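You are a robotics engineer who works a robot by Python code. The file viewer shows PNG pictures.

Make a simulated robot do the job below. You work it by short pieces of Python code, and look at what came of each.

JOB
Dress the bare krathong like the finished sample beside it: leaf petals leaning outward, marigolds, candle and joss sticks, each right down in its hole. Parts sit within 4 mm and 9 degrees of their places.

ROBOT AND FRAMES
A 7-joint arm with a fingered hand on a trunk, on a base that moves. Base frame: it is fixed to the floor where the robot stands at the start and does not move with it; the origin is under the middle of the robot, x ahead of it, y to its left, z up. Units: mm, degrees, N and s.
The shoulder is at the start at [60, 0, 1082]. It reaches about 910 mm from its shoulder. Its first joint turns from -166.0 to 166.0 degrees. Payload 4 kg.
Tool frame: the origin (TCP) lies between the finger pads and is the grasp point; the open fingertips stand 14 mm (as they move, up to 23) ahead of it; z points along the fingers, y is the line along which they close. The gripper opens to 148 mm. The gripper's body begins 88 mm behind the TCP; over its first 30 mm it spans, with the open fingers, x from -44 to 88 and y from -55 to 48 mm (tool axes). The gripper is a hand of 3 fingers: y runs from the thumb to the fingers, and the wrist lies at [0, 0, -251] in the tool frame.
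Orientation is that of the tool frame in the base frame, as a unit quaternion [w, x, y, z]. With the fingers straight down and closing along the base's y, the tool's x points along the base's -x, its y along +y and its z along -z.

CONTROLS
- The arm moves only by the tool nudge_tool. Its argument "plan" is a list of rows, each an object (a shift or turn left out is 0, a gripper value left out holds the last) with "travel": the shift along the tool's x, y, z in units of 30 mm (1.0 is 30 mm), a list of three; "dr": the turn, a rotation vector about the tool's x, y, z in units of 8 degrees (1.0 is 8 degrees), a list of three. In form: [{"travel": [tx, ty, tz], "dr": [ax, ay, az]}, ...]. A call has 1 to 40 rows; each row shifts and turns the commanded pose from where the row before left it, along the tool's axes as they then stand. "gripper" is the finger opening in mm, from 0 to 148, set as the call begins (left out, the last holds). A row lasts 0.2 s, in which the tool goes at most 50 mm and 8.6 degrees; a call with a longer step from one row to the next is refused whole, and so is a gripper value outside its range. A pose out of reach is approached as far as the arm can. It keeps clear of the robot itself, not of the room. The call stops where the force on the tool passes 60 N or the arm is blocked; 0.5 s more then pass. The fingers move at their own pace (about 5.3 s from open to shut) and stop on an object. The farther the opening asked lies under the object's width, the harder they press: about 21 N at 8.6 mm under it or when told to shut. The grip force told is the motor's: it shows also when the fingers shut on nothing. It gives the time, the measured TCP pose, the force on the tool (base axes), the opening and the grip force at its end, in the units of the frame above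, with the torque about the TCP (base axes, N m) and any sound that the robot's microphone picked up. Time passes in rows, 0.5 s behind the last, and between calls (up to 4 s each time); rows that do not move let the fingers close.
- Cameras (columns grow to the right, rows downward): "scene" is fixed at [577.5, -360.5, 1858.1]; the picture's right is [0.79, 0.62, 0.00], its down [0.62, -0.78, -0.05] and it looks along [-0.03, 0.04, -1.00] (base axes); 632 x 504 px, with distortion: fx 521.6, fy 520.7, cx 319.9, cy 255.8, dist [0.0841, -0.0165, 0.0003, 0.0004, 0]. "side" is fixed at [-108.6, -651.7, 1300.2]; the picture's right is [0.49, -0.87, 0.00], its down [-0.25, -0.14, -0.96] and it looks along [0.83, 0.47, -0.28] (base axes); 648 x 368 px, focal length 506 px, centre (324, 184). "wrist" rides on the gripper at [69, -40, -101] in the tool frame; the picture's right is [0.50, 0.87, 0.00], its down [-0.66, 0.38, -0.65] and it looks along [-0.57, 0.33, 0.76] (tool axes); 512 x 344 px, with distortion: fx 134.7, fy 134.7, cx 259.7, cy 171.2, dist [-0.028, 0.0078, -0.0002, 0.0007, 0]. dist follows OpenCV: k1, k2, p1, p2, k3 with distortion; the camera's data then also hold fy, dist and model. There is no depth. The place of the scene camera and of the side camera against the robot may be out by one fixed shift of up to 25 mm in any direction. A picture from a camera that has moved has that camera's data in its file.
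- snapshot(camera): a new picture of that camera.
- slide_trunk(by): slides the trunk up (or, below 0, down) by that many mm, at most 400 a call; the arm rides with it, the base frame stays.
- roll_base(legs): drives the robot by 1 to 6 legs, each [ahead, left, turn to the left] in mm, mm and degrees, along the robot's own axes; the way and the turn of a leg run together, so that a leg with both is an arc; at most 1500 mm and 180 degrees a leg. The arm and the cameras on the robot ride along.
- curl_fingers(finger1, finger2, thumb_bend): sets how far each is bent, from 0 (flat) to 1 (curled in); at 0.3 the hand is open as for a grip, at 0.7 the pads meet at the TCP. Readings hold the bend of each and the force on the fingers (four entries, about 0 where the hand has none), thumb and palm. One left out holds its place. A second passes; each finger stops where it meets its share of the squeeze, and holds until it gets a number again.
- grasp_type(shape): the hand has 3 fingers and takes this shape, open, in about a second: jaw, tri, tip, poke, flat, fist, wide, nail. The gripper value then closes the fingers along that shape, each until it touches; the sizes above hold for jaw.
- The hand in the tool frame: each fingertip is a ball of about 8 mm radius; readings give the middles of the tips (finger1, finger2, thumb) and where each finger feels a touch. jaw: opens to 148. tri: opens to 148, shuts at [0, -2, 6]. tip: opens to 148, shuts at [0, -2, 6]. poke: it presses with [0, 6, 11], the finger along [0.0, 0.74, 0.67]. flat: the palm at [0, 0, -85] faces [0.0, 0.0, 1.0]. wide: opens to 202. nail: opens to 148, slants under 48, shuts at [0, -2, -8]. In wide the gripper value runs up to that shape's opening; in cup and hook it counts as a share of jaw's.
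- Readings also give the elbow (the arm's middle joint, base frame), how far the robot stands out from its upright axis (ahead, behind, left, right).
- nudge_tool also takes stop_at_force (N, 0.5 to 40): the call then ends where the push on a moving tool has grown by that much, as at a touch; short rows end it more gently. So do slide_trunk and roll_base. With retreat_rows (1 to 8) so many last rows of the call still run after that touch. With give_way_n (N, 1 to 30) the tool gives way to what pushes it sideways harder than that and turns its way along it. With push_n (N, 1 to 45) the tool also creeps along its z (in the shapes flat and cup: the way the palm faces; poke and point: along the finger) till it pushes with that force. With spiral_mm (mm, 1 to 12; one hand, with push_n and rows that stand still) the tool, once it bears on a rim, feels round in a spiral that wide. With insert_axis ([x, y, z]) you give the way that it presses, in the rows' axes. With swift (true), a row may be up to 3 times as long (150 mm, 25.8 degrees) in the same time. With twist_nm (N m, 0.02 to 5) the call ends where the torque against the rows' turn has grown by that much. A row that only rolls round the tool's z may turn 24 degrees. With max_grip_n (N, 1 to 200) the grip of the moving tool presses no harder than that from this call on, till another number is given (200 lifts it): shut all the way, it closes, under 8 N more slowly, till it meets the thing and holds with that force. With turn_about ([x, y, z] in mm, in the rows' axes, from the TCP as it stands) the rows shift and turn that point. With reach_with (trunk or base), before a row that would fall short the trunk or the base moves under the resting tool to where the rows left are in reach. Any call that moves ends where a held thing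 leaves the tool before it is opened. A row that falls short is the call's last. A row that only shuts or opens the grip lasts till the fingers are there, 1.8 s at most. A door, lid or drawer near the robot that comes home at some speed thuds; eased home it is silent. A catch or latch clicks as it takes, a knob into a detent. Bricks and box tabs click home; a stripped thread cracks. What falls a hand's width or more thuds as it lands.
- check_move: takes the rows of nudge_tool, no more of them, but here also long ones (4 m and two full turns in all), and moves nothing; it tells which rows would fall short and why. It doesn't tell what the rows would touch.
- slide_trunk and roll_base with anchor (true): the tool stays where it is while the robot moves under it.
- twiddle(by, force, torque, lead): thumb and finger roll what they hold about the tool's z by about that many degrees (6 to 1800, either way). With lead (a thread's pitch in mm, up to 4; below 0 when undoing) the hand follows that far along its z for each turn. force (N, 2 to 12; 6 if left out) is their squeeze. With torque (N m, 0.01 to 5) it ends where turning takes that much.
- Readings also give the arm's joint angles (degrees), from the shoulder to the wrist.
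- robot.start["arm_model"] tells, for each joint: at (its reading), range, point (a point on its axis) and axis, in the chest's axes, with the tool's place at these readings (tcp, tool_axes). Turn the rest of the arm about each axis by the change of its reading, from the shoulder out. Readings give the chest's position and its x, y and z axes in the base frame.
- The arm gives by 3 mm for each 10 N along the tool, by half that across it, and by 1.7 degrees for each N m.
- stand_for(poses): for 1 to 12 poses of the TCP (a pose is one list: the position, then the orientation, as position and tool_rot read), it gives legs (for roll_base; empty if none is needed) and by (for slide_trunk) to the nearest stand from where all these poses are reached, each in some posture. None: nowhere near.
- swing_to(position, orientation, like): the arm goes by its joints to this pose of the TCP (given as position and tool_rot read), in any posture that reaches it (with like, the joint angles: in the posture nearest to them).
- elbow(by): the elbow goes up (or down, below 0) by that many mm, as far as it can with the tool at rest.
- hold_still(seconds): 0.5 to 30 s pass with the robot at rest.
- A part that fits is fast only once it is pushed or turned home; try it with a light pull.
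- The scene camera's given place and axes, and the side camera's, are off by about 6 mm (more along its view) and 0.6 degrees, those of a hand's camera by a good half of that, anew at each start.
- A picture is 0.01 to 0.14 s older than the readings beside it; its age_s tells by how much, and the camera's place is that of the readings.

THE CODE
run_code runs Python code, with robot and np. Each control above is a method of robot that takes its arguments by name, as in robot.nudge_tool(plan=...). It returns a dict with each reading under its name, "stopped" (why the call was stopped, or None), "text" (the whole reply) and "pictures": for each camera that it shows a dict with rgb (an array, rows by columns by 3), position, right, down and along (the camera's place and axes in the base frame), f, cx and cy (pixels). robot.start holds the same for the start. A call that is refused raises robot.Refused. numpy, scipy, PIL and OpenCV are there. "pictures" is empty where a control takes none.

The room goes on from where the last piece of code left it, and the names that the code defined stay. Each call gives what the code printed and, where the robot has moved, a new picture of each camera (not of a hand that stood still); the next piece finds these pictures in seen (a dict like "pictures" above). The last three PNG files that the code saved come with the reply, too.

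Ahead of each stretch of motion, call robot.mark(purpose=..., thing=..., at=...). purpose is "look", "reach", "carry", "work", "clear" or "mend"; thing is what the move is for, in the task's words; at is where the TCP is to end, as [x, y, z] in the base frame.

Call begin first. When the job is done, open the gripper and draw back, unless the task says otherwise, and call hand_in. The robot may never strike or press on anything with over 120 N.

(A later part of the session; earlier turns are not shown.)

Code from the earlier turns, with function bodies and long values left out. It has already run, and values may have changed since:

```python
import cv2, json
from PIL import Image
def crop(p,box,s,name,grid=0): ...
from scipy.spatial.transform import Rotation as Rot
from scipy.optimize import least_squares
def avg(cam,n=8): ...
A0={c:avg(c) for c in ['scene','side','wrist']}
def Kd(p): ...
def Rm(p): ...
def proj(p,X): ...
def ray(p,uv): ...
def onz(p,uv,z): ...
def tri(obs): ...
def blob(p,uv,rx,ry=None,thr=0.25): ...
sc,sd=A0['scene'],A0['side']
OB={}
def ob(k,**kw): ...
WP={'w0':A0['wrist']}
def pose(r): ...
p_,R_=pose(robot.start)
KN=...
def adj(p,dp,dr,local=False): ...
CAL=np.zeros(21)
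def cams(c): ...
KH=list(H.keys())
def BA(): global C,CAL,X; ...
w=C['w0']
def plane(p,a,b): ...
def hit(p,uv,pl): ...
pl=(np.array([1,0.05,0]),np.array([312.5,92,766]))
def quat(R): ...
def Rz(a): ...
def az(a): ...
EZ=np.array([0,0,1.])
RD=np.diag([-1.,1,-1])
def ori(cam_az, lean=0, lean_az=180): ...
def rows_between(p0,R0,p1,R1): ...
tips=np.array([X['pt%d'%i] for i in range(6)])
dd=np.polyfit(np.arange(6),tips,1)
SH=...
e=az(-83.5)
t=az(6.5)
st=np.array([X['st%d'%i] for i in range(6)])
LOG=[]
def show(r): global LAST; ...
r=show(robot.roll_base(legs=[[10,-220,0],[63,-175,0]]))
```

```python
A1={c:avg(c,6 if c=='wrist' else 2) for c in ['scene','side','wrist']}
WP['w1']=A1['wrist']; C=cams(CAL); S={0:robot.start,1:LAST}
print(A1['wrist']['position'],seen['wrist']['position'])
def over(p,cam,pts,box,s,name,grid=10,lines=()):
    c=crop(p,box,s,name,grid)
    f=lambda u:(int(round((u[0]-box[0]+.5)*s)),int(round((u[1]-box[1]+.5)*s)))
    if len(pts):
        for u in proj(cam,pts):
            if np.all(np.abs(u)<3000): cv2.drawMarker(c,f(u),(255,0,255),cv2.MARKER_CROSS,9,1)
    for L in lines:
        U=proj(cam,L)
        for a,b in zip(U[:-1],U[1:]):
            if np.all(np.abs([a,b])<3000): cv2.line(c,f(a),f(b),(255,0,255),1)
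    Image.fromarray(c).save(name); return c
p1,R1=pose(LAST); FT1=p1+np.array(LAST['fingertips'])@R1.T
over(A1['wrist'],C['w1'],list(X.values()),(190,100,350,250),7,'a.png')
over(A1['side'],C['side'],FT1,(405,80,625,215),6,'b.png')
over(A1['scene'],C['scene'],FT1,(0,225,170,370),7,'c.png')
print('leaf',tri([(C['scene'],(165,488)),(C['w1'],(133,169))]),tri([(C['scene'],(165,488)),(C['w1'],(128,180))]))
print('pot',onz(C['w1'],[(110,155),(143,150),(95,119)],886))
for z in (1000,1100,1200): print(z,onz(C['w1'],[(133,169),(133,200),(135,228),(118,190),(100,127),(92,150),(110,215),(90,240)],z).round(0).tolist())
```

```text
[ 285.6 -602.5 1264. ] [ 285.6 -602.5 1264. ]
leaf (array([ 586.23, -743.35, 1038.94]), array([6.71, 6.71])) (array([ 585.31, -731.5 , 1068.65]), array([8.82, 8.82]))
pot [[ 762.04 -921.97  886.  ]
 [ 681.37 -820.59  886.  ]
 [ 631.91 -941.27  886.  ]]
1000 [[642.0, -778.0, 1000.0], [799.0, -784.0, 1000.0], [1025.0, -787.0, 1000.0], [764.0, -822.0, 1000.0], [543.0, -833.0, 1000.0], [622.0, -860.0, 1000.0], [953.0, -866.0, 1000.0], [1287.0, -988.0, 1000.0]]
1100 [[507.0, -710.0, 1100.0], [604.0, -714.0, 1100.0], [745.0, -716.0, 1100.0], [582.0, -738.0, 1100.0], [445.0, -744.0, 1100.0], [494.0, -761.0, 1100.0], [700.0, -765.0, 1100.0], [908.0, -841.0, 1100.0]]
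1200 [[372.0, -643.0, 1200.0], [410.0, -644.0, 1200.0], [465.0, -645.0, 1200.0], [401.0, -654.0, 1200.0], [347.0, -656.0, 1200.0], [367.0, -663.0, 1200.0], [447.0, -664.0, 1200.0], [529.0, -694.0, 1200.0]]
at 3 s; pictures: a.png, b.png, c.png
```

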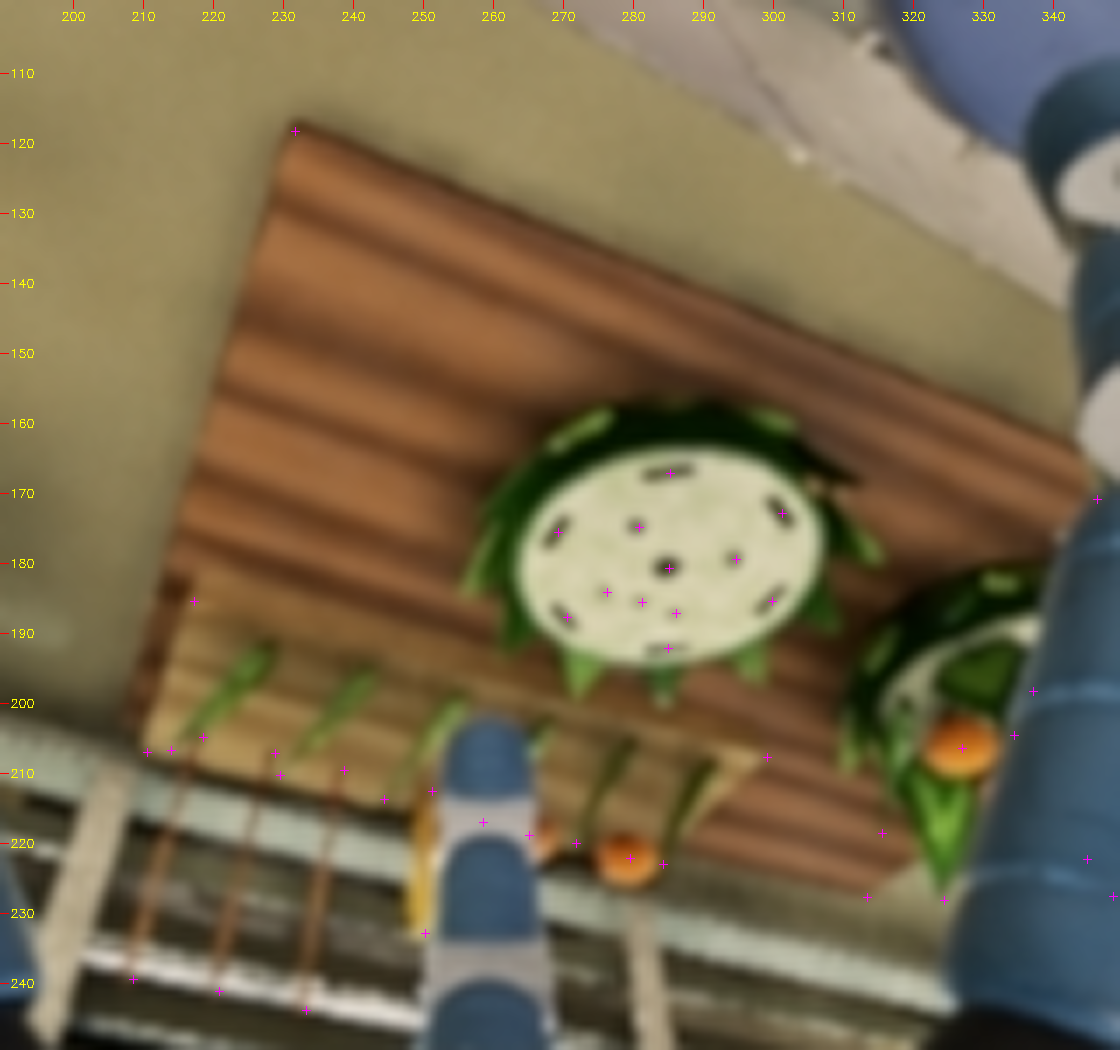

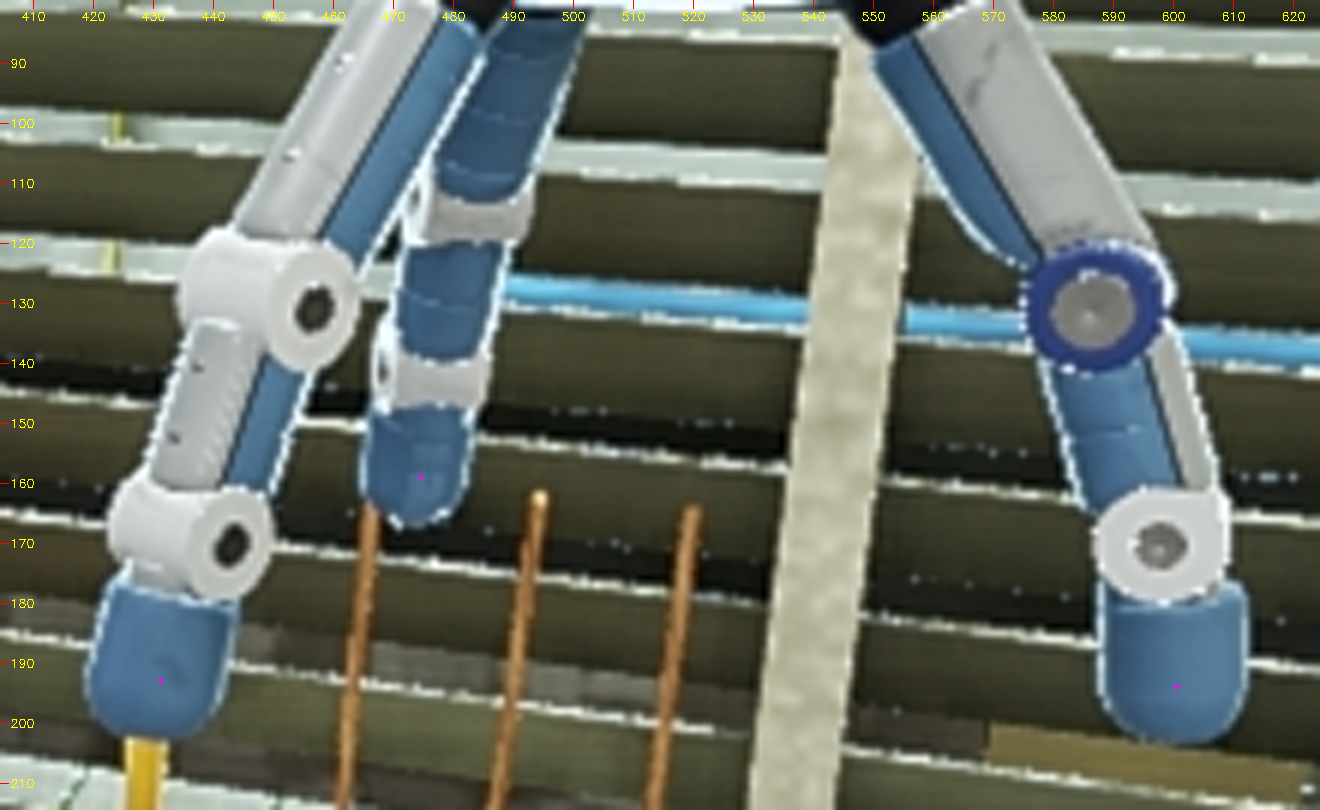

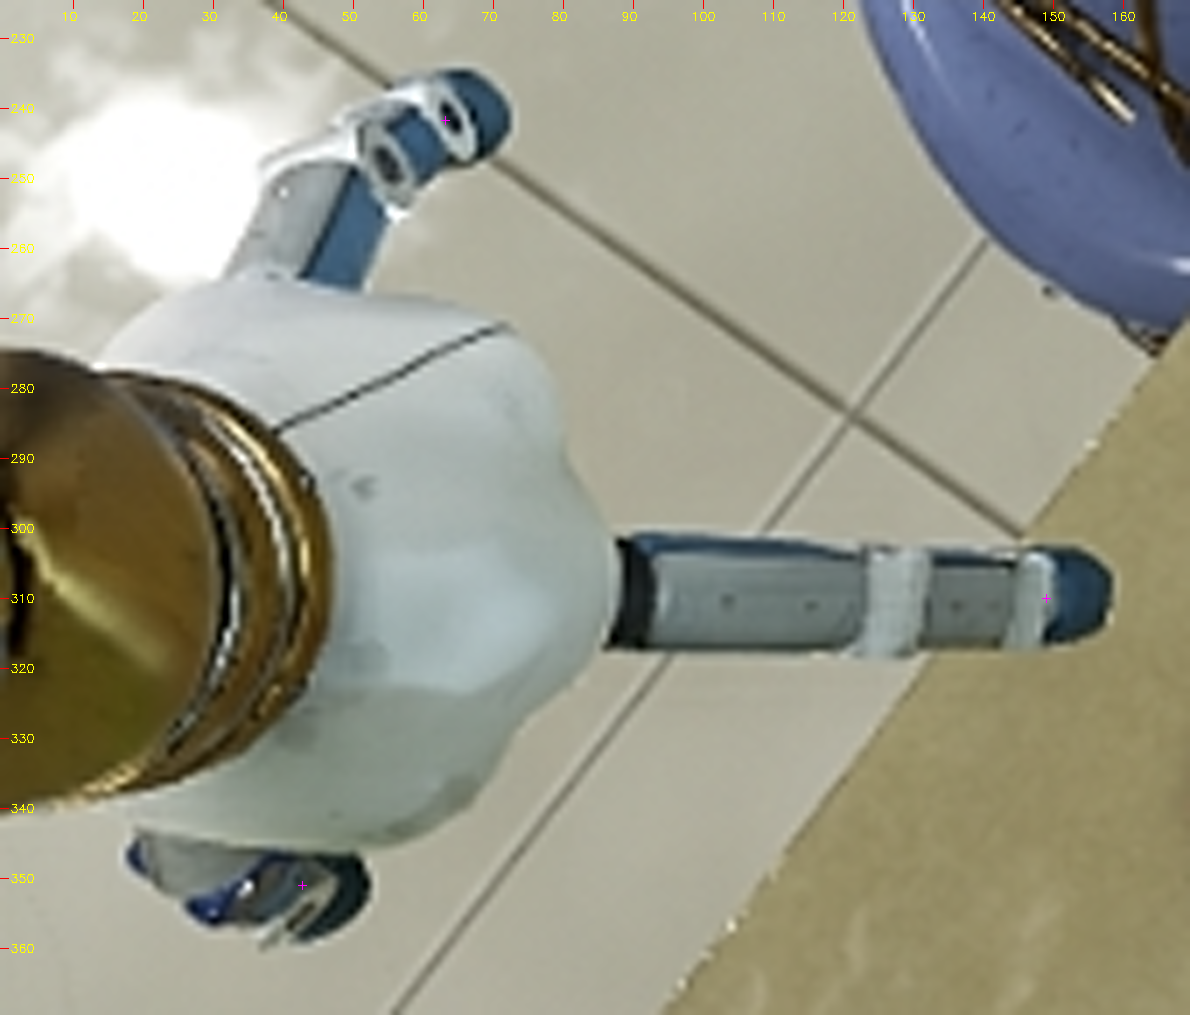

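```python
from scipy.ndimage import gaussian_filter, map_coordinates
from scipy.sparse import lil_matrix
OB['RC']['side']=np.array([524,270.3])
ST={}   # station -> fused tool pose
CAMP=np.array([69.28,-40,-101.]);
_al=np.array([-0.5663,0.3269,0.7566]);_ri=np.array([0.5,0.8660,0]);CAMR=np.array([_ri,np.cross(_al,_ri),_al])
for k,(r,p) in {'w0':(robot.start,A0['wrist']),'w1':(S[1],A1['wrist'])}.items():
    a,R=pose(r); print((p['position']-a)@R,(Rm(p)@R).round(4).tolist())
def fuse(r,p=None):
    a,R=pose(r)
    if p is None: return a,R
    R2=Rm(p).T@CAMR; Rf=Rot.from_matrix([R,R2]).mean().as_matrix()
    return (a+p['position']-Rf@CAMP)/2,Rf
ST['w0']=fuse(robot.start,A0['wrist']);ST['w1']=fuse(S[1],A1['wrist'])
def topmodel(P):
    # signed distance to holes (neg inside), and to rim, for points on the top plane
    d=np.full(P.shape[:-1],99.)
    for k in KH:
        v=P[...,:2]-X[k][:2]
        if k[0]=='s':
            e=(X[k]-X['c'])[:2];e=e/np.linalg.norm(e); dd=np.maximum(np.abs(v@e)-3.4,np.abs(v@[-e[1],e[0]])-11.5)
        else: dd=np.linalg.norm(v,axis=-1)-{'c':7.5,'m':4.5,'j':3.2}[k[0]]
        d=np.minimum(d,dd)
    return d,np.linalg.norm(P[...,:2]-X['c'][:2],axis=-1)-71
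def findhole(p,cam,k,blur=0.9,rad=None):
    u=proj(cam,X[k])[0]; sca=cam['f']/np.linalg.norm(X[k]-cam['position'])
    n=int(16*sca)+9; x0,y0=int(round(u[0])),int(round(u[1]))
    if x0-n<0 or y0-n<0 or x0+n>=p['rgb'].shape[1] or y0+n>=p['rgb'].shape[0]: return None
    ss=4; g=np.arange(-n*ss,n*ss+1)/ss; xx,yy=np.meshgrid(x0+g,y0+g)
    P=onz(cam,np.c_[xx.ravel(),yy.ravel()],X['c'][2]).reshape(len(g),len(g),3); d,rim=topmodel(P)
    own=(d<0)&(np.linalg.norm(P-X[k],axis=-1)<13)
    T1=gaussian_filter((d<0)*1.,blur*ss);T2=gaussian_filter((rim>0)*1.,blur*ss)
    m=cv2.dilate(own.astype(np.uint8),cv2.getStructuringElement(2,(25,25)))[::ss,::ss]>0
    iy,ix=np.nonzero(m); I=p['rgb'][y0-n+iy,x0-n+ix,0].astype(float)**1.5
    def f(o):
        co=[(iy-o[1])*ss,(ix-o[0])*ss]; A=np.c_[np.ones(len(I)),map_coordinates(T1,co,order=1)+0.9*map_coordinates(T2,co,order=1)]
        c=np.linalg.lstsq(A,I,rcond=None)[0]; return (A@c-I)/I.std() if c[1]<0 else (I-I.mean())/I.std()
    st=min([(a,b) for a in np.arange(-2,2.1,1) for b in np.arange(-2,2.1,1)],key=lambda o:(f(o)**2).sum())
    s=least_squares(f,np.array(st)+.01,diff_step=None); return u+s.x,np.sqrt((s.fun**2).mean())
def addholes(name,p,thr=0.42):
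    for k in KH:
        h=findhole(p,C[name],k)
        if h is None: continue
        ok=h[1]<thr
        print(k,(h[0]-proj(C[name],X[k])[0]).round(1),round(h[1],2),'' if ok else 'x',end='; ')
        if ok: OB[k][name]=h[0]
        else: OB[k].pop(name,None)
    print()
addholes('w1',A1['wrist'])
ob('MA',w1=(279,222.3));ob('SM2',w1=(327,206.2))
FE=np.array([[.866,.5,0],[-.866,.5,0],[0,-1,0]]);FTg=np.cross(EZ,FE)
DISC=[('w0','side',0,2,(67,107.5)),('w0','side',0,3,(59.1,138)),('w0','side',2,2,(166.2,107.5)),('w0','side',2,3,(178,138)),
('w0','scene',1,2,(280.7,25.6)),('w0','scene',1,3,(290.7,38.4)),('w0','scene',2,2,(199.8,56.8)),('w0','scene',2,3,(199.3,73.8)),
('w0','w0',2,2,(154.6,157.3)),('w0','w0',2,3,(162.4,123.6)),('w0','w0',0,2,(364.2,157.8)),('w0','w0',0,3,(354.8,123.6)),
('w1','side',0,2,(457,131)),('w1','side',0,3,(443.1,170)),('w1','side',2,2,(586.7,131.3)),('w1','side',2,3,(597.8,170.3)),
('w1','scene',0,2,(55.2,247.7)),('w1','scene',0,3,(64.3,241.5)),('w1','scene',2,2,(35,351.3)),('w1','scene',2,3,(42.8,354.5))]
GRP={'w0':0,'w1':0}; JG={0:np.array([72,-44,80,-11.])}; DW=np.array([11,10,12.])
DP={}
def wcam(a,R,c=None):
    c=CAL if c is None else c
    q={k:A0['wrist'][k] for k in ('f','fy','cx','cy','dist')}; q['position']=a+R@CAMP; q['right'],q['down'],q['along']=CAMR@R.T
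    return adj(q,c[15:18],c[18:21],True)
def stp(k,d=None):
    d=DP.get(k,np.zeros(6)) if d is None else d
    return ST[k][0]+d[:3],Rot.from_rotvec(np.radians(d[3:])).as_matrix()@ST[k][1]
def cams(c,D=None):
    C={'scene':adj(sc,c[0:3]+c[3:6],c[6:9]),'side':adj(sd,c[0:3]+c[9:12],c[12:15])}
    for k in ST: C[k]=wcam(*stp(k,None if D is None else D[k]),c)
    return C
def discpt(a,R,cam,fi,j,g,dw):
    q=FE[fi]*g[(j-2)*2]+EZ*g[(j-2)*2+1]; w=dw[2] if (fi==2 and j==2) else dw[j-2]
    s=np.sign((R.T@(cam['position']-a)-q)@FTg[fi]); return a+R@(q+s*w*FTg[fi])
def BA():
    global CAL,X,C,DW
    keys=[k for k in OB if len(OB[k])>1]; C=cams(CAL); sts=list(ST); gs=list(JG)
    X0=np.array([X[k] if k in X else tri([(C[c],uv) for c,uv in OB[k].items()])[0] for k in keys])
    idx={c:[i for i,k in enumerate(keys) if c in OB[k]] for c in C}
    uv={c:np.array([OB[keys[i]][c] for i in idx[c]]) for c in C}
    sg={c:np.array([(0.15 if c[0]!='w' else 0.25) if keys[i] in KH else 0.6 for i in idx[c]]) for c in C}
    ik=[keys.index(k) for k in KH]; ir=[keys.index(k) for k in ['RA','RC','RD','ch','kh0','kh1','kh2']]
    ip=[keys.index('pt%d'%i) for i in range(6)]; ib=[keys.index(k) for k in ['B0','B1','B2','L0','L1','L2']]
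    n1=21+6*len(sts);n2=n1+4*len(gs);n3=n2+3
    def un(v): return v[:21],dict(zip(sts,v[21:n1].reshape(-1,6))),dict(zip(gs,v[n1:n2].reshape(-1,4))),v[n2:n3],v[n3:].reshape(-1,3)
    def f(v):
        c,D,G,dw,Y=un(v);C=cams(c,D)
        r=[c[0:3]/14,c[3:6]/4,c[6:9]/.4,c[9:12]/4,c[12:15]/.4,c[15:18]/2.5,c[18:21]/.22,(v[21:n1].reshape(-1,6)/[.4,.4,.4,.06,.06,.06]).ravel(),(dw-[11,10,12])/3]
        for k in C:
            if idx[k]: r.append(((proj(C[k],Y[idx[k]])-uv[k])/sg[k][:,None]).ravel())
        PS={k:stp(k,D[k]) for k in sts}
        for st,k,fi,j,u in DISC: r.append((proj(C[k],discpt(*PS[st],C[k],fi,j,G[GRP[st]],dw))[0]-u)/(0.8 if k[0]=='w' else 0.4))
        for k,P,u,s in KN: r.append((proj(C[k],P)[0]-u)/s)
        for ii,s in ((ik,.1),(ir,.3),(ip,.7),(ib,.7)): r.append((Y[ii,2]-Y[ii,2].mean())/s)
        return np.concatenate(r)
    s=least_squares(f,np.r_[CAL,np.ravel([DP.get(k,np.zeros(6)) for k in sts]),np.ravel([JG[g] for g in gs]),DW,X0.ravel()],loss='soft_l1',max_nfev=25,ftol=1e-4)
    CAL,D,G,DW,Y=un(s.x); DP.update(D);JG.update(G);X=dict(zip(keys,Y));C=cams(CAL)
    print('cal',CAL.reshape(-1,3).round(2).tolist(),'cost',round(s.cost,1),'c',X['c'],'rack',X['kh1'],'pt5',X['pt5'])
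    return s
KN+=[('side',FT1[0],(430.5,192),1.5),('side',FT1[1],(473.8,159),1.5),('side',FT1[2],(600,193),1.5),('scene',FT1[1],(151,309.5),2),('scene',FT1[0],(65,241.5),2),('scene',FT1[2],(45,351.5),2)]
import time;t0=time.time();s=BA();print(time.time()-t0,JG,DW,DP)
for st,k,fi,j,u in DISC: print(st,k,fi,j,(proj(C[k],discpt(*stp(st),C[k],fi,j,JG[GRP[st]],DW))[0]-u).round(1),end='; ')
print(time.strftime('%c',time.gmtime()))
```

```text
[  69.5  -40.3 -100.3] [[0.5004, 0.8658, 0.0011], [-0.6549, 0.3794, -0.6536], [-0.5663, 0.3263, 0.7569]]
[  68.22  -40.64 -101.6 ] [[0.5005, 0.8657, 0.0], [-0.6555, 0.379, -0.6532], [-0.5655, 0.3269, 0.7572]]
c [-0.3 -0. ] 0.12 ; m1 [-0.5  0. ] 0.22 ; m2 [-0.4 -0. ] 0.24 ; j1 [-0.1  0.2] 0.47 x; j2 [-0.3 -0. ] 0.26 ; j3 [-0.5  0.3] 0.27 ; s0 [-0.4  0.3] 0.2 ; s1 [-0.4  0.2] 0.21 ; s2 [-0.1  0. ] 0.13 ; s3 [-0.2  0. ] 0.15 ; s4 [-0.3  0.1] 0.16 ; s5 [-0.4  0.1] 0.19 ; 
cal [[-5.63, 6.66, -13.15], [-0.14, -0.46, 1.53], [0.2, -0.22, 0.23], [-0.29, 0.97, -2.65], [-0.01, 0.05, 0.12], [0.58, 0.43, -0.27], [0.01, -0.05, -0.08]] cost 42.9 c [ 522.94 -365.45  938.4 ] rack [ 786.52 -470.45  924.66] pt5 [ 705.63 -542.93  994.92]
3.7711565494537354 {0: array([ 66.42, -46.24,  78.06, -14.55])} [9.09 8.25 9.31] {'w0': array([-0.17,  0.04,  0.06, -0.01, -0.03, -0.04]), 'w1': array([ 0.01,  0.29, -0.05,  0.  ,  0.02,  0.01])}
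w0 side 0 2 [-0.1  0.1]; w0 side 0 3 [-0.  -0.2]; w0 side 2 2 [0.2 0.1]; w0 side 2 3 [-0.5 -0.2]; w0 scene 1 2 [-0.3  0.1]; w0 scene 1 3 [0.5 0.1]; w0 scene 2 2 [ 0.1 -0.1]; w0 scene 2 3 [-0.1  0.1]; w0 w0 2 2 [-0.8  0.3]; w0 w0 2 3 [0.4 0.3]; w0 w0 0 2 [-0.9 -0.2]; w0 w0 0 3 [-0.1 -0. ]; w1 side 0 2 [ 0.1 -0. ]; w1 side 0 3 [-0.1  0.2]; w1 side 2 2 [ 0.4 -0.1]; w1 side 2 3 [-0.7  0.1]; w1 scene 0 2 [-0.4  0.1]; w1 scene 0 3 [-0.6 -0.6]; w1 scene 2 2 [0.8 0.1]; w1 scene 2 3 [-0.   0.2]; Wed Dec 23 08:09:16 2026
at 3 s; pictures: none, as the robot has not moved
```

```python
from scipy.spatial import ConvexHull
def petalV(sh):
    b,u0,w,u1,L,t0,t1,t2=sh
    return np.array([[s*x,n*t/2,u] for x,u,t in ((b,u0,t0),(w,u1,t1),(0.2,L,t2)) for s in (-1,1) for n in (-1,1)])
def petalR(a,lean):  # columns: across, normal (outer side), along blade
    e=az(a);l=np.radians(lean);u=e*np.sin(l)+EZ*np.cos(l);n=e*np.cos(l)-EZ*np.sin(l); return np.c_[np.cross(n,u),n,u]
def edgepts(img,cam,V,rng=2.0,step=1.5,feat=None,minc=8):
    U=proj(cam,V);h=ConvexHull(U).vertices;out=[]
    F=feat(img) if feat else img[...,0].astype(float)
    ss=np.arange(-rng-.5,rng+.51,.125)
    for i,j in zip(h,np.roll(h,-1)):
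        d=U[j]-U[i];L=np.linalg.norm(d)
        if L<3: continue
        n=np.array([d[1],-d[0]])/L
        for t in np.linspace(1.2/L,1-1.2/L,max(1,int((L-2.4)/step)+1)):
            q=U[i]+t*d;P=q+ss[:,None]*n
            v=map_coordinates(F,[P[:,1],P[:,0]],order=1);g=v[8:]-v[:-8];k=np.argmax(g)
            if g[k]<minc or k==0 or k==len(g)-1: continue
            w=np.clip(g-.5*g[k],0,None)*(np.abs(np.arange(len(g))-k)<12);o=(w*ss[4:-4]).sum()/w.sum()
            out.append((i,j,t,n,q+o*n))
    return out
def edgeres(cam,V,E):
    if not E: return np.zeros(0)
    U=proj(cam,V);i,j,t,n,q=[np.array(z) for z in zip(*E)]
    return ((U[i]*(1-t[:,None])+U[j]*t[:,None]-q)*n).sum(1)
ZR=np.mean([X[k][2] for k in ['RA','RC','RD','ch','kh0','kh1','kh2']])
tips=np.array([X['pt%d'%i] for i in range(6)]);dd=np.polyfit(np.arange(6),tips,1)[0];AZ=np.degrees(np.arctan2(dd[1],dd[0]));print(AZ,ZR)
v=np.r_[[14,1,28,22,81,7,7,1.5],np.ravel([[*(t-az(AZ)*41)[:2],30,0] for t in tips])]
def PV(v,i):
    q=v[8+4*i:12+4*i]; return np.array([q[0],q[1],ZR])+petalV(v[:8])@petalR(AZ+q[3],q[2]).T
for it in range(5):
    E={(c,i):edgepts(A0[c]['rgb'],C[c],PV(v,i),rng=2.5 if it<2 else 1.5) for c in ('scene','side') for i in range(6)}
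    s=least_squares(lambda v:np.concatenate([edgeres(C[c],PV(v,i),e)/.3 for (c,i),e in E.items()]+[v[11::4]/2]),v,loss='cauchy');v=s.x
print(v[:8]);print(v[8:].reshape(-1,4));PSH=v[:8];PRK=v[8:].reshape(-1,4)
def hull(cam,V):
    h=ConvexHull(proj(cam,V)).vertices;return V[np.r_[h,h[0]]]
over(sc,C['scene'],[],(295,240,430,430),6,'a.png',lines=[hull(C['scene'],PV(v,i)) for i in range(6)])
over(sd,C['side'],[],(325,192,530,270),7,'b.png',lines=[hull(C['side'],PV(v,i)) for i in range(6)]);
```

```text
-83.63239411426414 924.6249052219009
[15.75 -1.77 30.78 19.78 79.33  9.72  0.77  1.14]
[[ 669.57 -228.55   28.17    1.9 ]
 [ 676.45 -283.38   28.59    2.42]
 [ 683.67 -338.99   28.47   -1.01]
 [ 688.65 -394.02   29.      3.28]
 [ 695.54 -449.82   28.58    1.37]
 [ 701.79 -505.67   28.38    0.79]]
at 3 s; pictures: a.png, b.png
```

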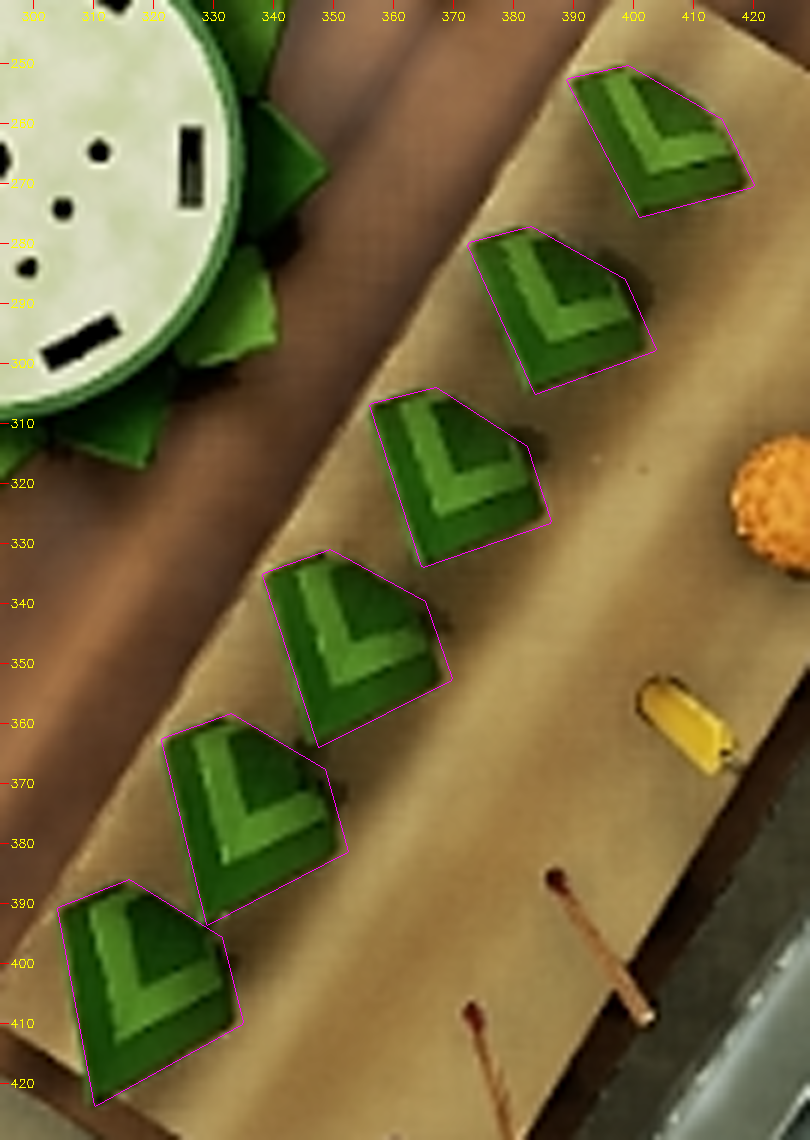

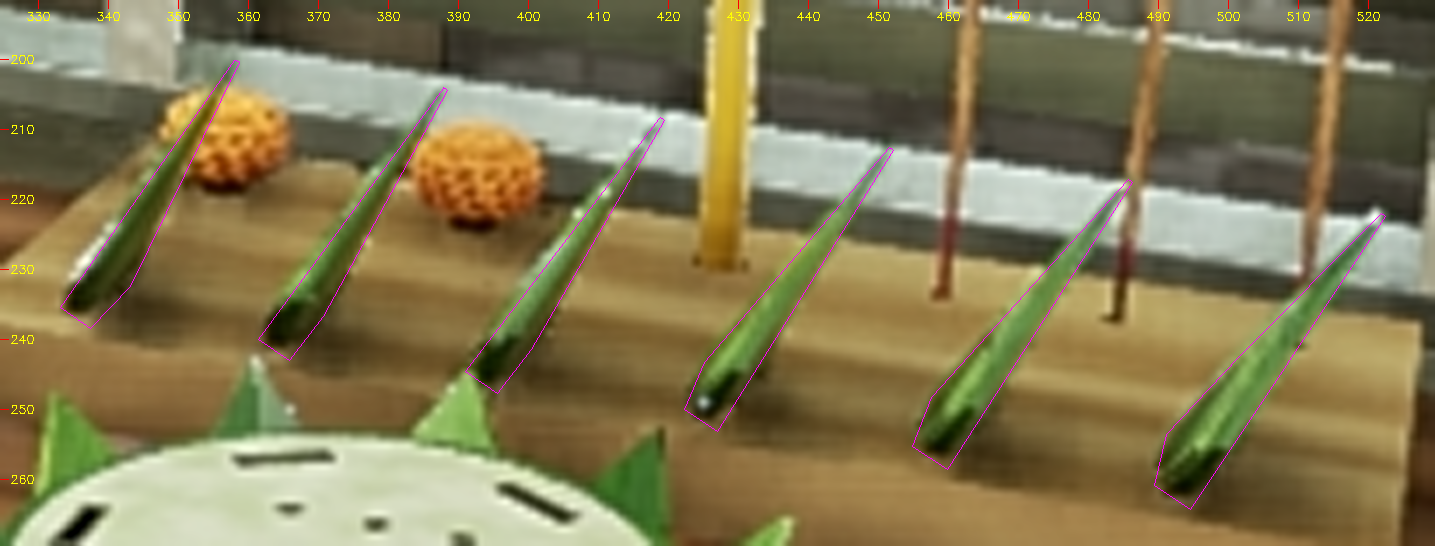

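```python
from scipy.spatial.transform import Slerp
from scipy.ndimage import gaussian_filter1d
def mkpath(W,vmax=42,wmax=8.0,blend=0.5,acc=0.3):
    # W: poses; returns poses one row apart, corners rounded, speed eased at both ends
    Ps=[W[0][0]];Qs=[Rot.from_matrix(W[0][1]).as_quat()];h=0.02
    for (a,Ra),(b,Rb) in zip(W[:-1],W[1:]):
        L=max(np.linalg.norm(np.array(b)-a)/vmax,np.degrees(Rot.from_matrix(Ra.T@Rb).magnitude())/wmax);n=max(1,int(np.ceil(L/h)))
        t=np.arange(1,n+1)/n;Ps+=list(np.array(a)+t[:,None]*(np.array(b)-a))
        for q in Slerp([0,1],Rot.from_matrix([Ra,Rb]))(t).as_quat(): Qs.append(q if q@Qs[-1]>0 else -q)
    Z=np.c_[Ps,Qs];N=len(Z)
    if len(W)>2 and blend>0:
        m=min(N-1,int(4*blend/h));Zp=np.r_[2*Z[0]-Z[m:0:-1],Z,2*Z[-1]-Z[::-1][1:m+1]]
        Z2=gaussian_filter1d(Zp,min(blend/h,m/4),axis=0,mode='nearest')[m:m+N];Z2[0]=Z[0];Z2[-1]=Z[-1];Z=Z2
    T=(N-1)*h;n=1
    while True:
        v=np.minimum(1,np.minimum(np.arange(1,n+1),np.arange(n,0,-1))*acc)
        if v.sum()>=T: break
        n+=1
    s=np.cumsum(v)/v.sum()*(N-1);Y=np.array([np.interp(s,np.arange(N),Z[:,k]) for k in range(7)]).T
    return [(y[:3],Rot.from_quat(y[3:]).as_matrix()) for y in Y]
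def torows(start,path):
    L=[start]+path;return [rows_between(*a,*b) for a,b in zip(L[:-1],L[1:])]
CMD=stp('w1')
def go(W,still=0,check=True,vmax=42,wmax=8.0,blend=0.5,acc=0.3,dry=False,pre=0,**kw):
    global CMD
    W=[(np.array(a,float),R) for a,R in W]
    path=mkpath([CMD]+W,vmax,wmax,blend,acc);rows=[{}]*pre+torows(CMD,path)+[{}]*still
    rows=[r if r else {'travel':[0,0,0]} for r in rows]
    if check or dry:
        t=robot.check_move(plan=rows)['text']
        if dry: print(len(rows),t);return path
        if not t.startswith('every row'): print('NOT MOVED',t);raise RuntimeError('reach')
    r=show(robot.nudge_tool(plan=rows,**kw))
    a,R=fuse(r,r['pictures'].get('wrist'))
    print('  rows',len(rows),'err',a-W[-1][0],np.degrees(Rot.from_matrix(R@W[-1][1].T).as_rotvec()))
    CMD=W[-1] if r['stopped'] is None else (a,R)
    return r
def grip(w,n=3,**kw):
    r=show(robot.nudge_tool(plan=[{'travel':[0,0,0]}]*n,gripper=w,**kw));print('  tips',r['fingertips']);return r
AV={'w0':A0,'w1':A1};RS={}
def station(n=8):
    global C
    k='w%d'%len(AV);AV[k]={c:avg(c,n if c=='wrist' else 2) for c in ['scene','side','wrist']};RS[k]=LOG[-1]
    ST[k]=fuse(LAST,AV[k]['wrist']);C=cams(CAL);print(k,ST[k][0]);return k
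LEAN=29.;UG=32.
ro=np.polyfit(np.arange(6),PRK[:,:2],1)
def rackO(i): return np.r_[ro[0]*i+ro[1],ZR]
def petalgrasp(O,a,lean,flip=False,back=0):
    Rp=petalR(a,lean);R=Rp@np.diag([1.,-1,-1]) if not flip else Rp@np.diag([-1.,1,-1])
    return O+Rp[:,2]*(UG+6+back)+R[:,1]*3.5,R
pre=petalgrasp(rackO(5),AZ,LEAN,back=45);pre2=petalgrasp(rackO(5),AZ,LEAN,back=110)
print(pre[0],pre2[0])
robot.mark(purpose='reach',thing='leaf petal',at=petalgrasp(rackO(5),AZ,LEAN)[0].tolist())
r=go([pre2,pre],gripper=36,vmax=30,still=1)
print(r['text'],list(r['pictures']))
```

```text
[ 706.03 -542.26  998.92] [ 709.52 -573.58 1055.77]
NOT MOVED would fall short: row 13, 14 (row 13: joint 6 at its end (1 is at the shoulder); short by 5.0 mm and 0.0 degrees; another posture of the arm reaches the last pose; with reach_with the robot looks for a place from which the rows are in reach)
fingertips at the last pose, as now bent (base frame): [[631.0, -512.0, 1014.0], [772.0, -496.0, 1014.0], [714.0, -611.0, 955.0]]
Traceback (most recent call last):
  File "code14", line 54, in <module>
    r=go([pre2,pre],gripper=36,vmax=30,still=1)
  File "code14", line 32, in go
    if not t.startswith('every row'): print('NOT MOVED',t);raise RuntimeError('reach')
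                                                           ^^^^^^^^^^^^^^^^^^^^^^^^^^^
RuntimeError: reach
at 3 s; pictures: scene, wrist, side
```

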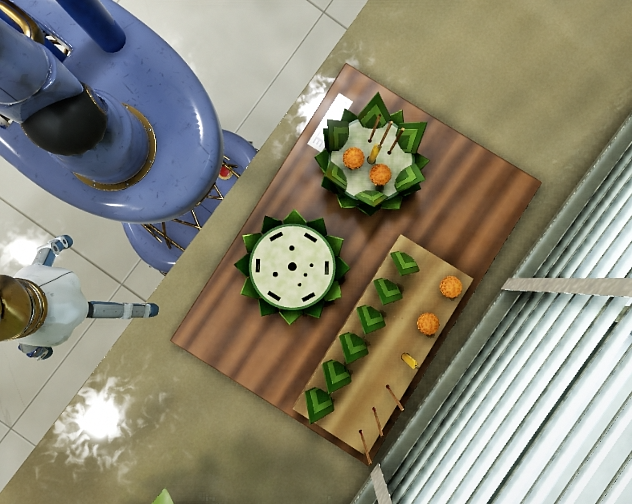

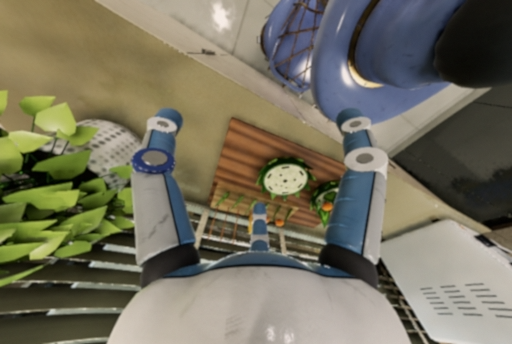

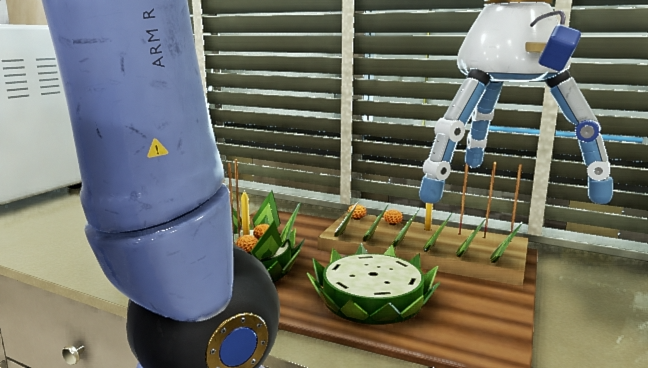

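```python
AM=robot.start['arm_model'];AP=np.array(AM['point']);AA=np.array(AM['axis']);AA/=np.linalg.norm(AA,axis=1)[:,None];Q0=np.array(AM['at'])
CH=np.array([75.,-397.5,1082])
def fk(q,ch=None):
    R=np.eye(3);t=np.zeros(3)
    for i in range(7):
        Ri=Rot.from_rotvec(AA[i]*np.radians(q[i]-Q0[i])).as_matrix();t=t+R@(AP[i]-Ri@AP[i]);R=R@Ri
    return (CH if ch is None else ch)+t+R@np.array(AM['tcp']),R@np.array(AM['tool_axes']).T
def ik(P,R,dz=0,q0=None):
    q0=np.array([0,20,0,80,0,80,0.]) if q0 is None else q0
    def f(q):
        a,Ra=fk(q,CH+[0,0,dz]);return np.r_[a-P,200*Rot.from_matrix(Ra@R.T).as_rotvec(),q[2]*.02]
    s=least_squares(f,q0);q=s.x;q[6]=(q[6]+180)%360-180
    return q.round(0),round(np.linalg.norm(P-251*R[:,2]-CH-[60,0,dz]))
SA=[np.degrees(np.arctan2(*(X['s%d'%k]-X['c'])[1::-1])) for k in range(6)];print(SA)
for dz in (0,35,70):
    print('dz',dz)
    for i in (5,4):
        g=petalgrasp(rackO(i),AZ,LEAN);print(' pick',i,ik(*g,dz),ik(*petalgrasp(rackO(i),AZ,LEAN,back=45),dz),ik(*petalgrasp(rackO(i)+[0,0,40],AZ,25),dz))
    for k in range(6):
        print(' s',k,ik(*petalgrasp(X['s%d'%k],SA[k],25),dz),ik(*petalgrasp(X['s%d'%k],SA[k],25,back=60),dz))
    print(' stick',ik(X['kt2']-[0,0,10],ori(180,7,170),dz),' candle',ik(X['ct']+[0,0,15],ori(180,7),dz),' mari',ik(X['MA']+[0,0,40],ori(180,15,195),dz))
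```

```text
[np.float64(36.087041603900666), np.float64(96.53716567143806), np.float64(156.36359492888673), np.float64(-143.66187552827625), np.float64(-83.35875872603559), np.float64(-23.584142235454483)]
dz 0
 pick 5 (array([  23.,   59.,    0.,   45.,   25.,   91., -122.]), 639) (array([  24.,   63.,    0.,   30.,   25.,  101., -119.]), 656) (array([  21.,   55.,   -0.,   44.,   22.,   93., -119.]), 639)
 pick 4 (array([  18.,   53.,   -0.,   58.,   26.,   83., -121.]), 614) (array([  20.,   53.,    0.,   49.,   26.,   91., -119.]), 630) (array([  17.,   49.,   -0.,   57.,   23.,   86., -117.]), 616)
 s 0 (array([-14.,  40.,   0.,  77.,  -9.,  87., 161.]), 563) (array([-15.,  42.,   0.,  64.,  -9.,  98., 160.]), 600)
 s 1 (array([-30.,  21.,   0., 110., -26.,  62., 128.]), 440) (array([-33.,  18.,   0., 103., -23.,  72., 126.]), 468)
 s 2 (array([-25.,  -5.,  -0., 144., -39.,  30.,  81.]), 274) (array([-30., -15.,   0., 141., -30.,  42.,  74.]), 289)
 s 3 (array([ 17.,  -4.,   0., 143.,  40.,  32., -86.]), 282) (array([ 22., -13.,   0., 140.,  31.,  44., -79.]), 297)
 s 4 (array([  20.,   22.,   -0.,  107.,   25.,   64., -130.]), 450) (array([  23.,   20.,   -0.,  101.,   23.,   74., -128.]), 478)
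 s 5 (array([   4.,   41.,   -0.,   76.,    8.,   87., -163.]), 566) (array([   5.,   43.,   -0.,   62.,    8.,   99., -162.]), 603)
 stick (array([ 10.,  64.,  -3.,  13.,   3.,  94., -71.]), 680)  candle (array([ -3.,  52.,  -0.,  42.,  -0.,  80., -57.]), 643)  mari (array([-16.,  45.,  -0.,  63.,  -0.,  56., -44.]), 600)
dz 35
 pick 5 (array([  23.,   61.,   -0.,   47.,   25.,   87., -124.]), 634) (array([  24.,   63.,    0.,   36.,   25.,   96., -122.]), 650) (array([  21.,   56.,    0.,   48.,   22.,   88., -121.]), 632)
 pick 4 (array([  18.,   55.,   -0.,   60.,   27.,   80., -123.]), 609) (array([  20.,   55.,    0.,   53.,   26.,   87., -121.]), 623) (array([  17.,   50.,   -0.,   60.,   23.,   81., -119.]), 609)
 s 0 (array([-14.,  43.,  -0.,  79.,  -9.,  82., 162.]), 557) (array([-15.,  44.,  -0.,  67.,  -9.,  93., 161.]), 590)
 s 1 (array([-30.,  24.,   0., 112., -27.,  58., 131.]), 432) (array([-33.,  21.,   0., 106., -24.,  67., 129.]), 456)
 s 2 (array([-25.,   1.,   0., 146., -51.,  24.,  94.]), 261) (array([-30., -11.,  -0., 145., -35.,  36.,  81.]), 270)
 s 3 (array([ 17.,   2.,  -0., 145.,  50.,  26., -97.]), 269) (array([ 22.,  -9.,   0., 143.,  36.,  38., -85.]), 278)
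 s 4 (array([  20.,   26.,    0.,  109.,   26.,   59., -133.]), 442) (array([  23.,   22.,   -0.,  103.,   23.,   69., -130.]), 467)
 s 5 (array([   4.,   43.,    0.,   78.,    8.,   83., -163.]), 560) (array([   5.,   44.,   -0.,   66.,    8.,   94., -162.]), 594)
 stick (array([ 10.,  67.,  -1.,  13.,   1.,  92., -70.]), 669)  candle (array([ -3.,  51.,  -0.,  48.,  -0.,  74., -57.]), 633)  mari (array([-16.,  47.,   0.,  66.,  -0.,  51., -44.]), 593)
dz 70
 pick 5 (array([  23.,   64.,   -0.,   49.,   25.,   83., -126.]), 632) (array([  24.,   65.,   -0.,   40.,   25.,   91., -124.]), 646) (array([  21.,   58.,   -0.,   51.,   22.,   84., -123.]), 627)
 pick 4 (array([  18.,   58.,    0.,   61.,   27.,   76., -125.]), 606) (array([  20.,   57.,    0.,   55.,   26.,   83., -123.]), 619) (array([  17.,   52.,   -0.,   62.,   24.,   77., -121.]), 603)
 s 0 (array([-14.,  46.,  -0.,  80.,  -9.,  78., 162.]), 552) (array([-15.,  46.,  -0.,  70.,  -9.,  88., 161.]), 583)
 s 1 (array([-30.,  28.,  -0., 113., -29.,  53., 134.]), 426) (array([-33.,  24.,  -0., 108., -25.,  62., 131.]), 446)
 s 2 (array([-25.,   8.,  -0., 148., -69.,  20., 114.]), 252) (array([-30.,  -5.,  -0., 148., -44.,  29.,  91.]), 253)
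 s 3 (array([  17.,    8.,    0.,  147.,   66.,   22., -115.]), 260) (array([ 22.,  -4.,   0., 146.,  44.,  31., -95.]), 262)
 s 4 (array([  20.,   30.,   -0.,  110.,   28.,   55., -135.]), 437) (array([  23.,   25.,   -0.,  106.,   24.,   64., -133.]), 458)
 s 5 (array([   4.,   46.,    0.,   79.,    8.,   79., -164.]), 555) (array([   5.,   46.,   -0.,   69.,    8.,   89., -163.]), 587)
 stick (array([ 10.,  64.,   0.,  25.,   0.,  84., -70.]), 660)  candle (array([ -3.,  52.,  -0.,  52.,  -0.,  68., -57.]), 625)  mari (array([-16.,  50.,   0.,  68.,  -0.,  47., -44.]), 588)
at 3 s; pictures: none, as the robot has not moved
```

```python
robot.mark(purpose='reach',thing='leaf petal',at=petalgrasp(rackO(5),AZ,LEAN)[0].tolist())
r=go([(pre[0]+[-25,-5,35],pre[1]),pre],gripper=36,vmax=24,still=1)
print(r['text'],list(r['pictures']))
k=station()
def PVr(i): return rackO(i)+petalV(PSH)@petalR(AZ,LEAN).T
PSH=np.array([15,0,29.5,20.5,80,6,4,1.])
a,R=stp(k);F=a+np.array(r['fingertips'])@R.T
over(AV[k]['wrist'],C[k],list(F)+[X[h] for h in KH],(130,20,430,280),4,'a.png',lines=[hull(C[k],PVr(5))])
over(AV[k]['side'],C['side'],F,(460,130,610,280),7,'b.png');
```

```text
| None t 7.7 p [707.0, -541.3, 999.8] F [-0.9, 0.1, 0.8] w 36.0 ff [0.0, 0.1, 0.0, 0.1, 0.0, 0.2] j [23.8, 64.0, -2.2, 28.6, 27.2, 102.3, -119.2]
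  rows 20 err [0.97 0.96 0.88] [ 0.25 -0.12  0.11]
t: 7.7
position: [707.0, -541.3, 999.8]
tool_rot: [-0.013, -0.055, 0.966, 0.252]
contact_force: [-0.9, 0.1, 0.8]
torque: [0.02, -0.03, 0.0]
grip_width: 36.0
finger_force: 0.1
shape: jaw
bend: [0.61, 0.61, 0.6]
finger forces: [0.0, 0.1, 0.0, 0.1, 0.0, 0.2]
fingertips: [[22.7, 12.5, 5.4], [-21.9, 13.2, 5.9], [-0.3, -26.6, 6.3]]
joint angles: [23.8, 64.0, -2.2, 28.6, 27.2, 102.3, -119.2]
elbow: [427.5, -526.3, 1195.9]
joints allow a turn about the tool's z of: [300.0, -50.0]
trunk travel left (down, up): [-517.0, 73.0]
robot x, y, heading: [77.5, -402.0, 0.2]
stands out: [697.0, 321.0, 331.0, 326.0]
chest position: [75.1, -397.1, 1081.6]
chest axes: [[1.0, -0.0014, 0.0], [0.0014, 1.0, 0.0], [0.0, 0.0, 1.0]] []
w2 [ 707.35 -542.11 1000.15]
at 8 s; pictures: scene, wrist, side, a.png, b.png
```

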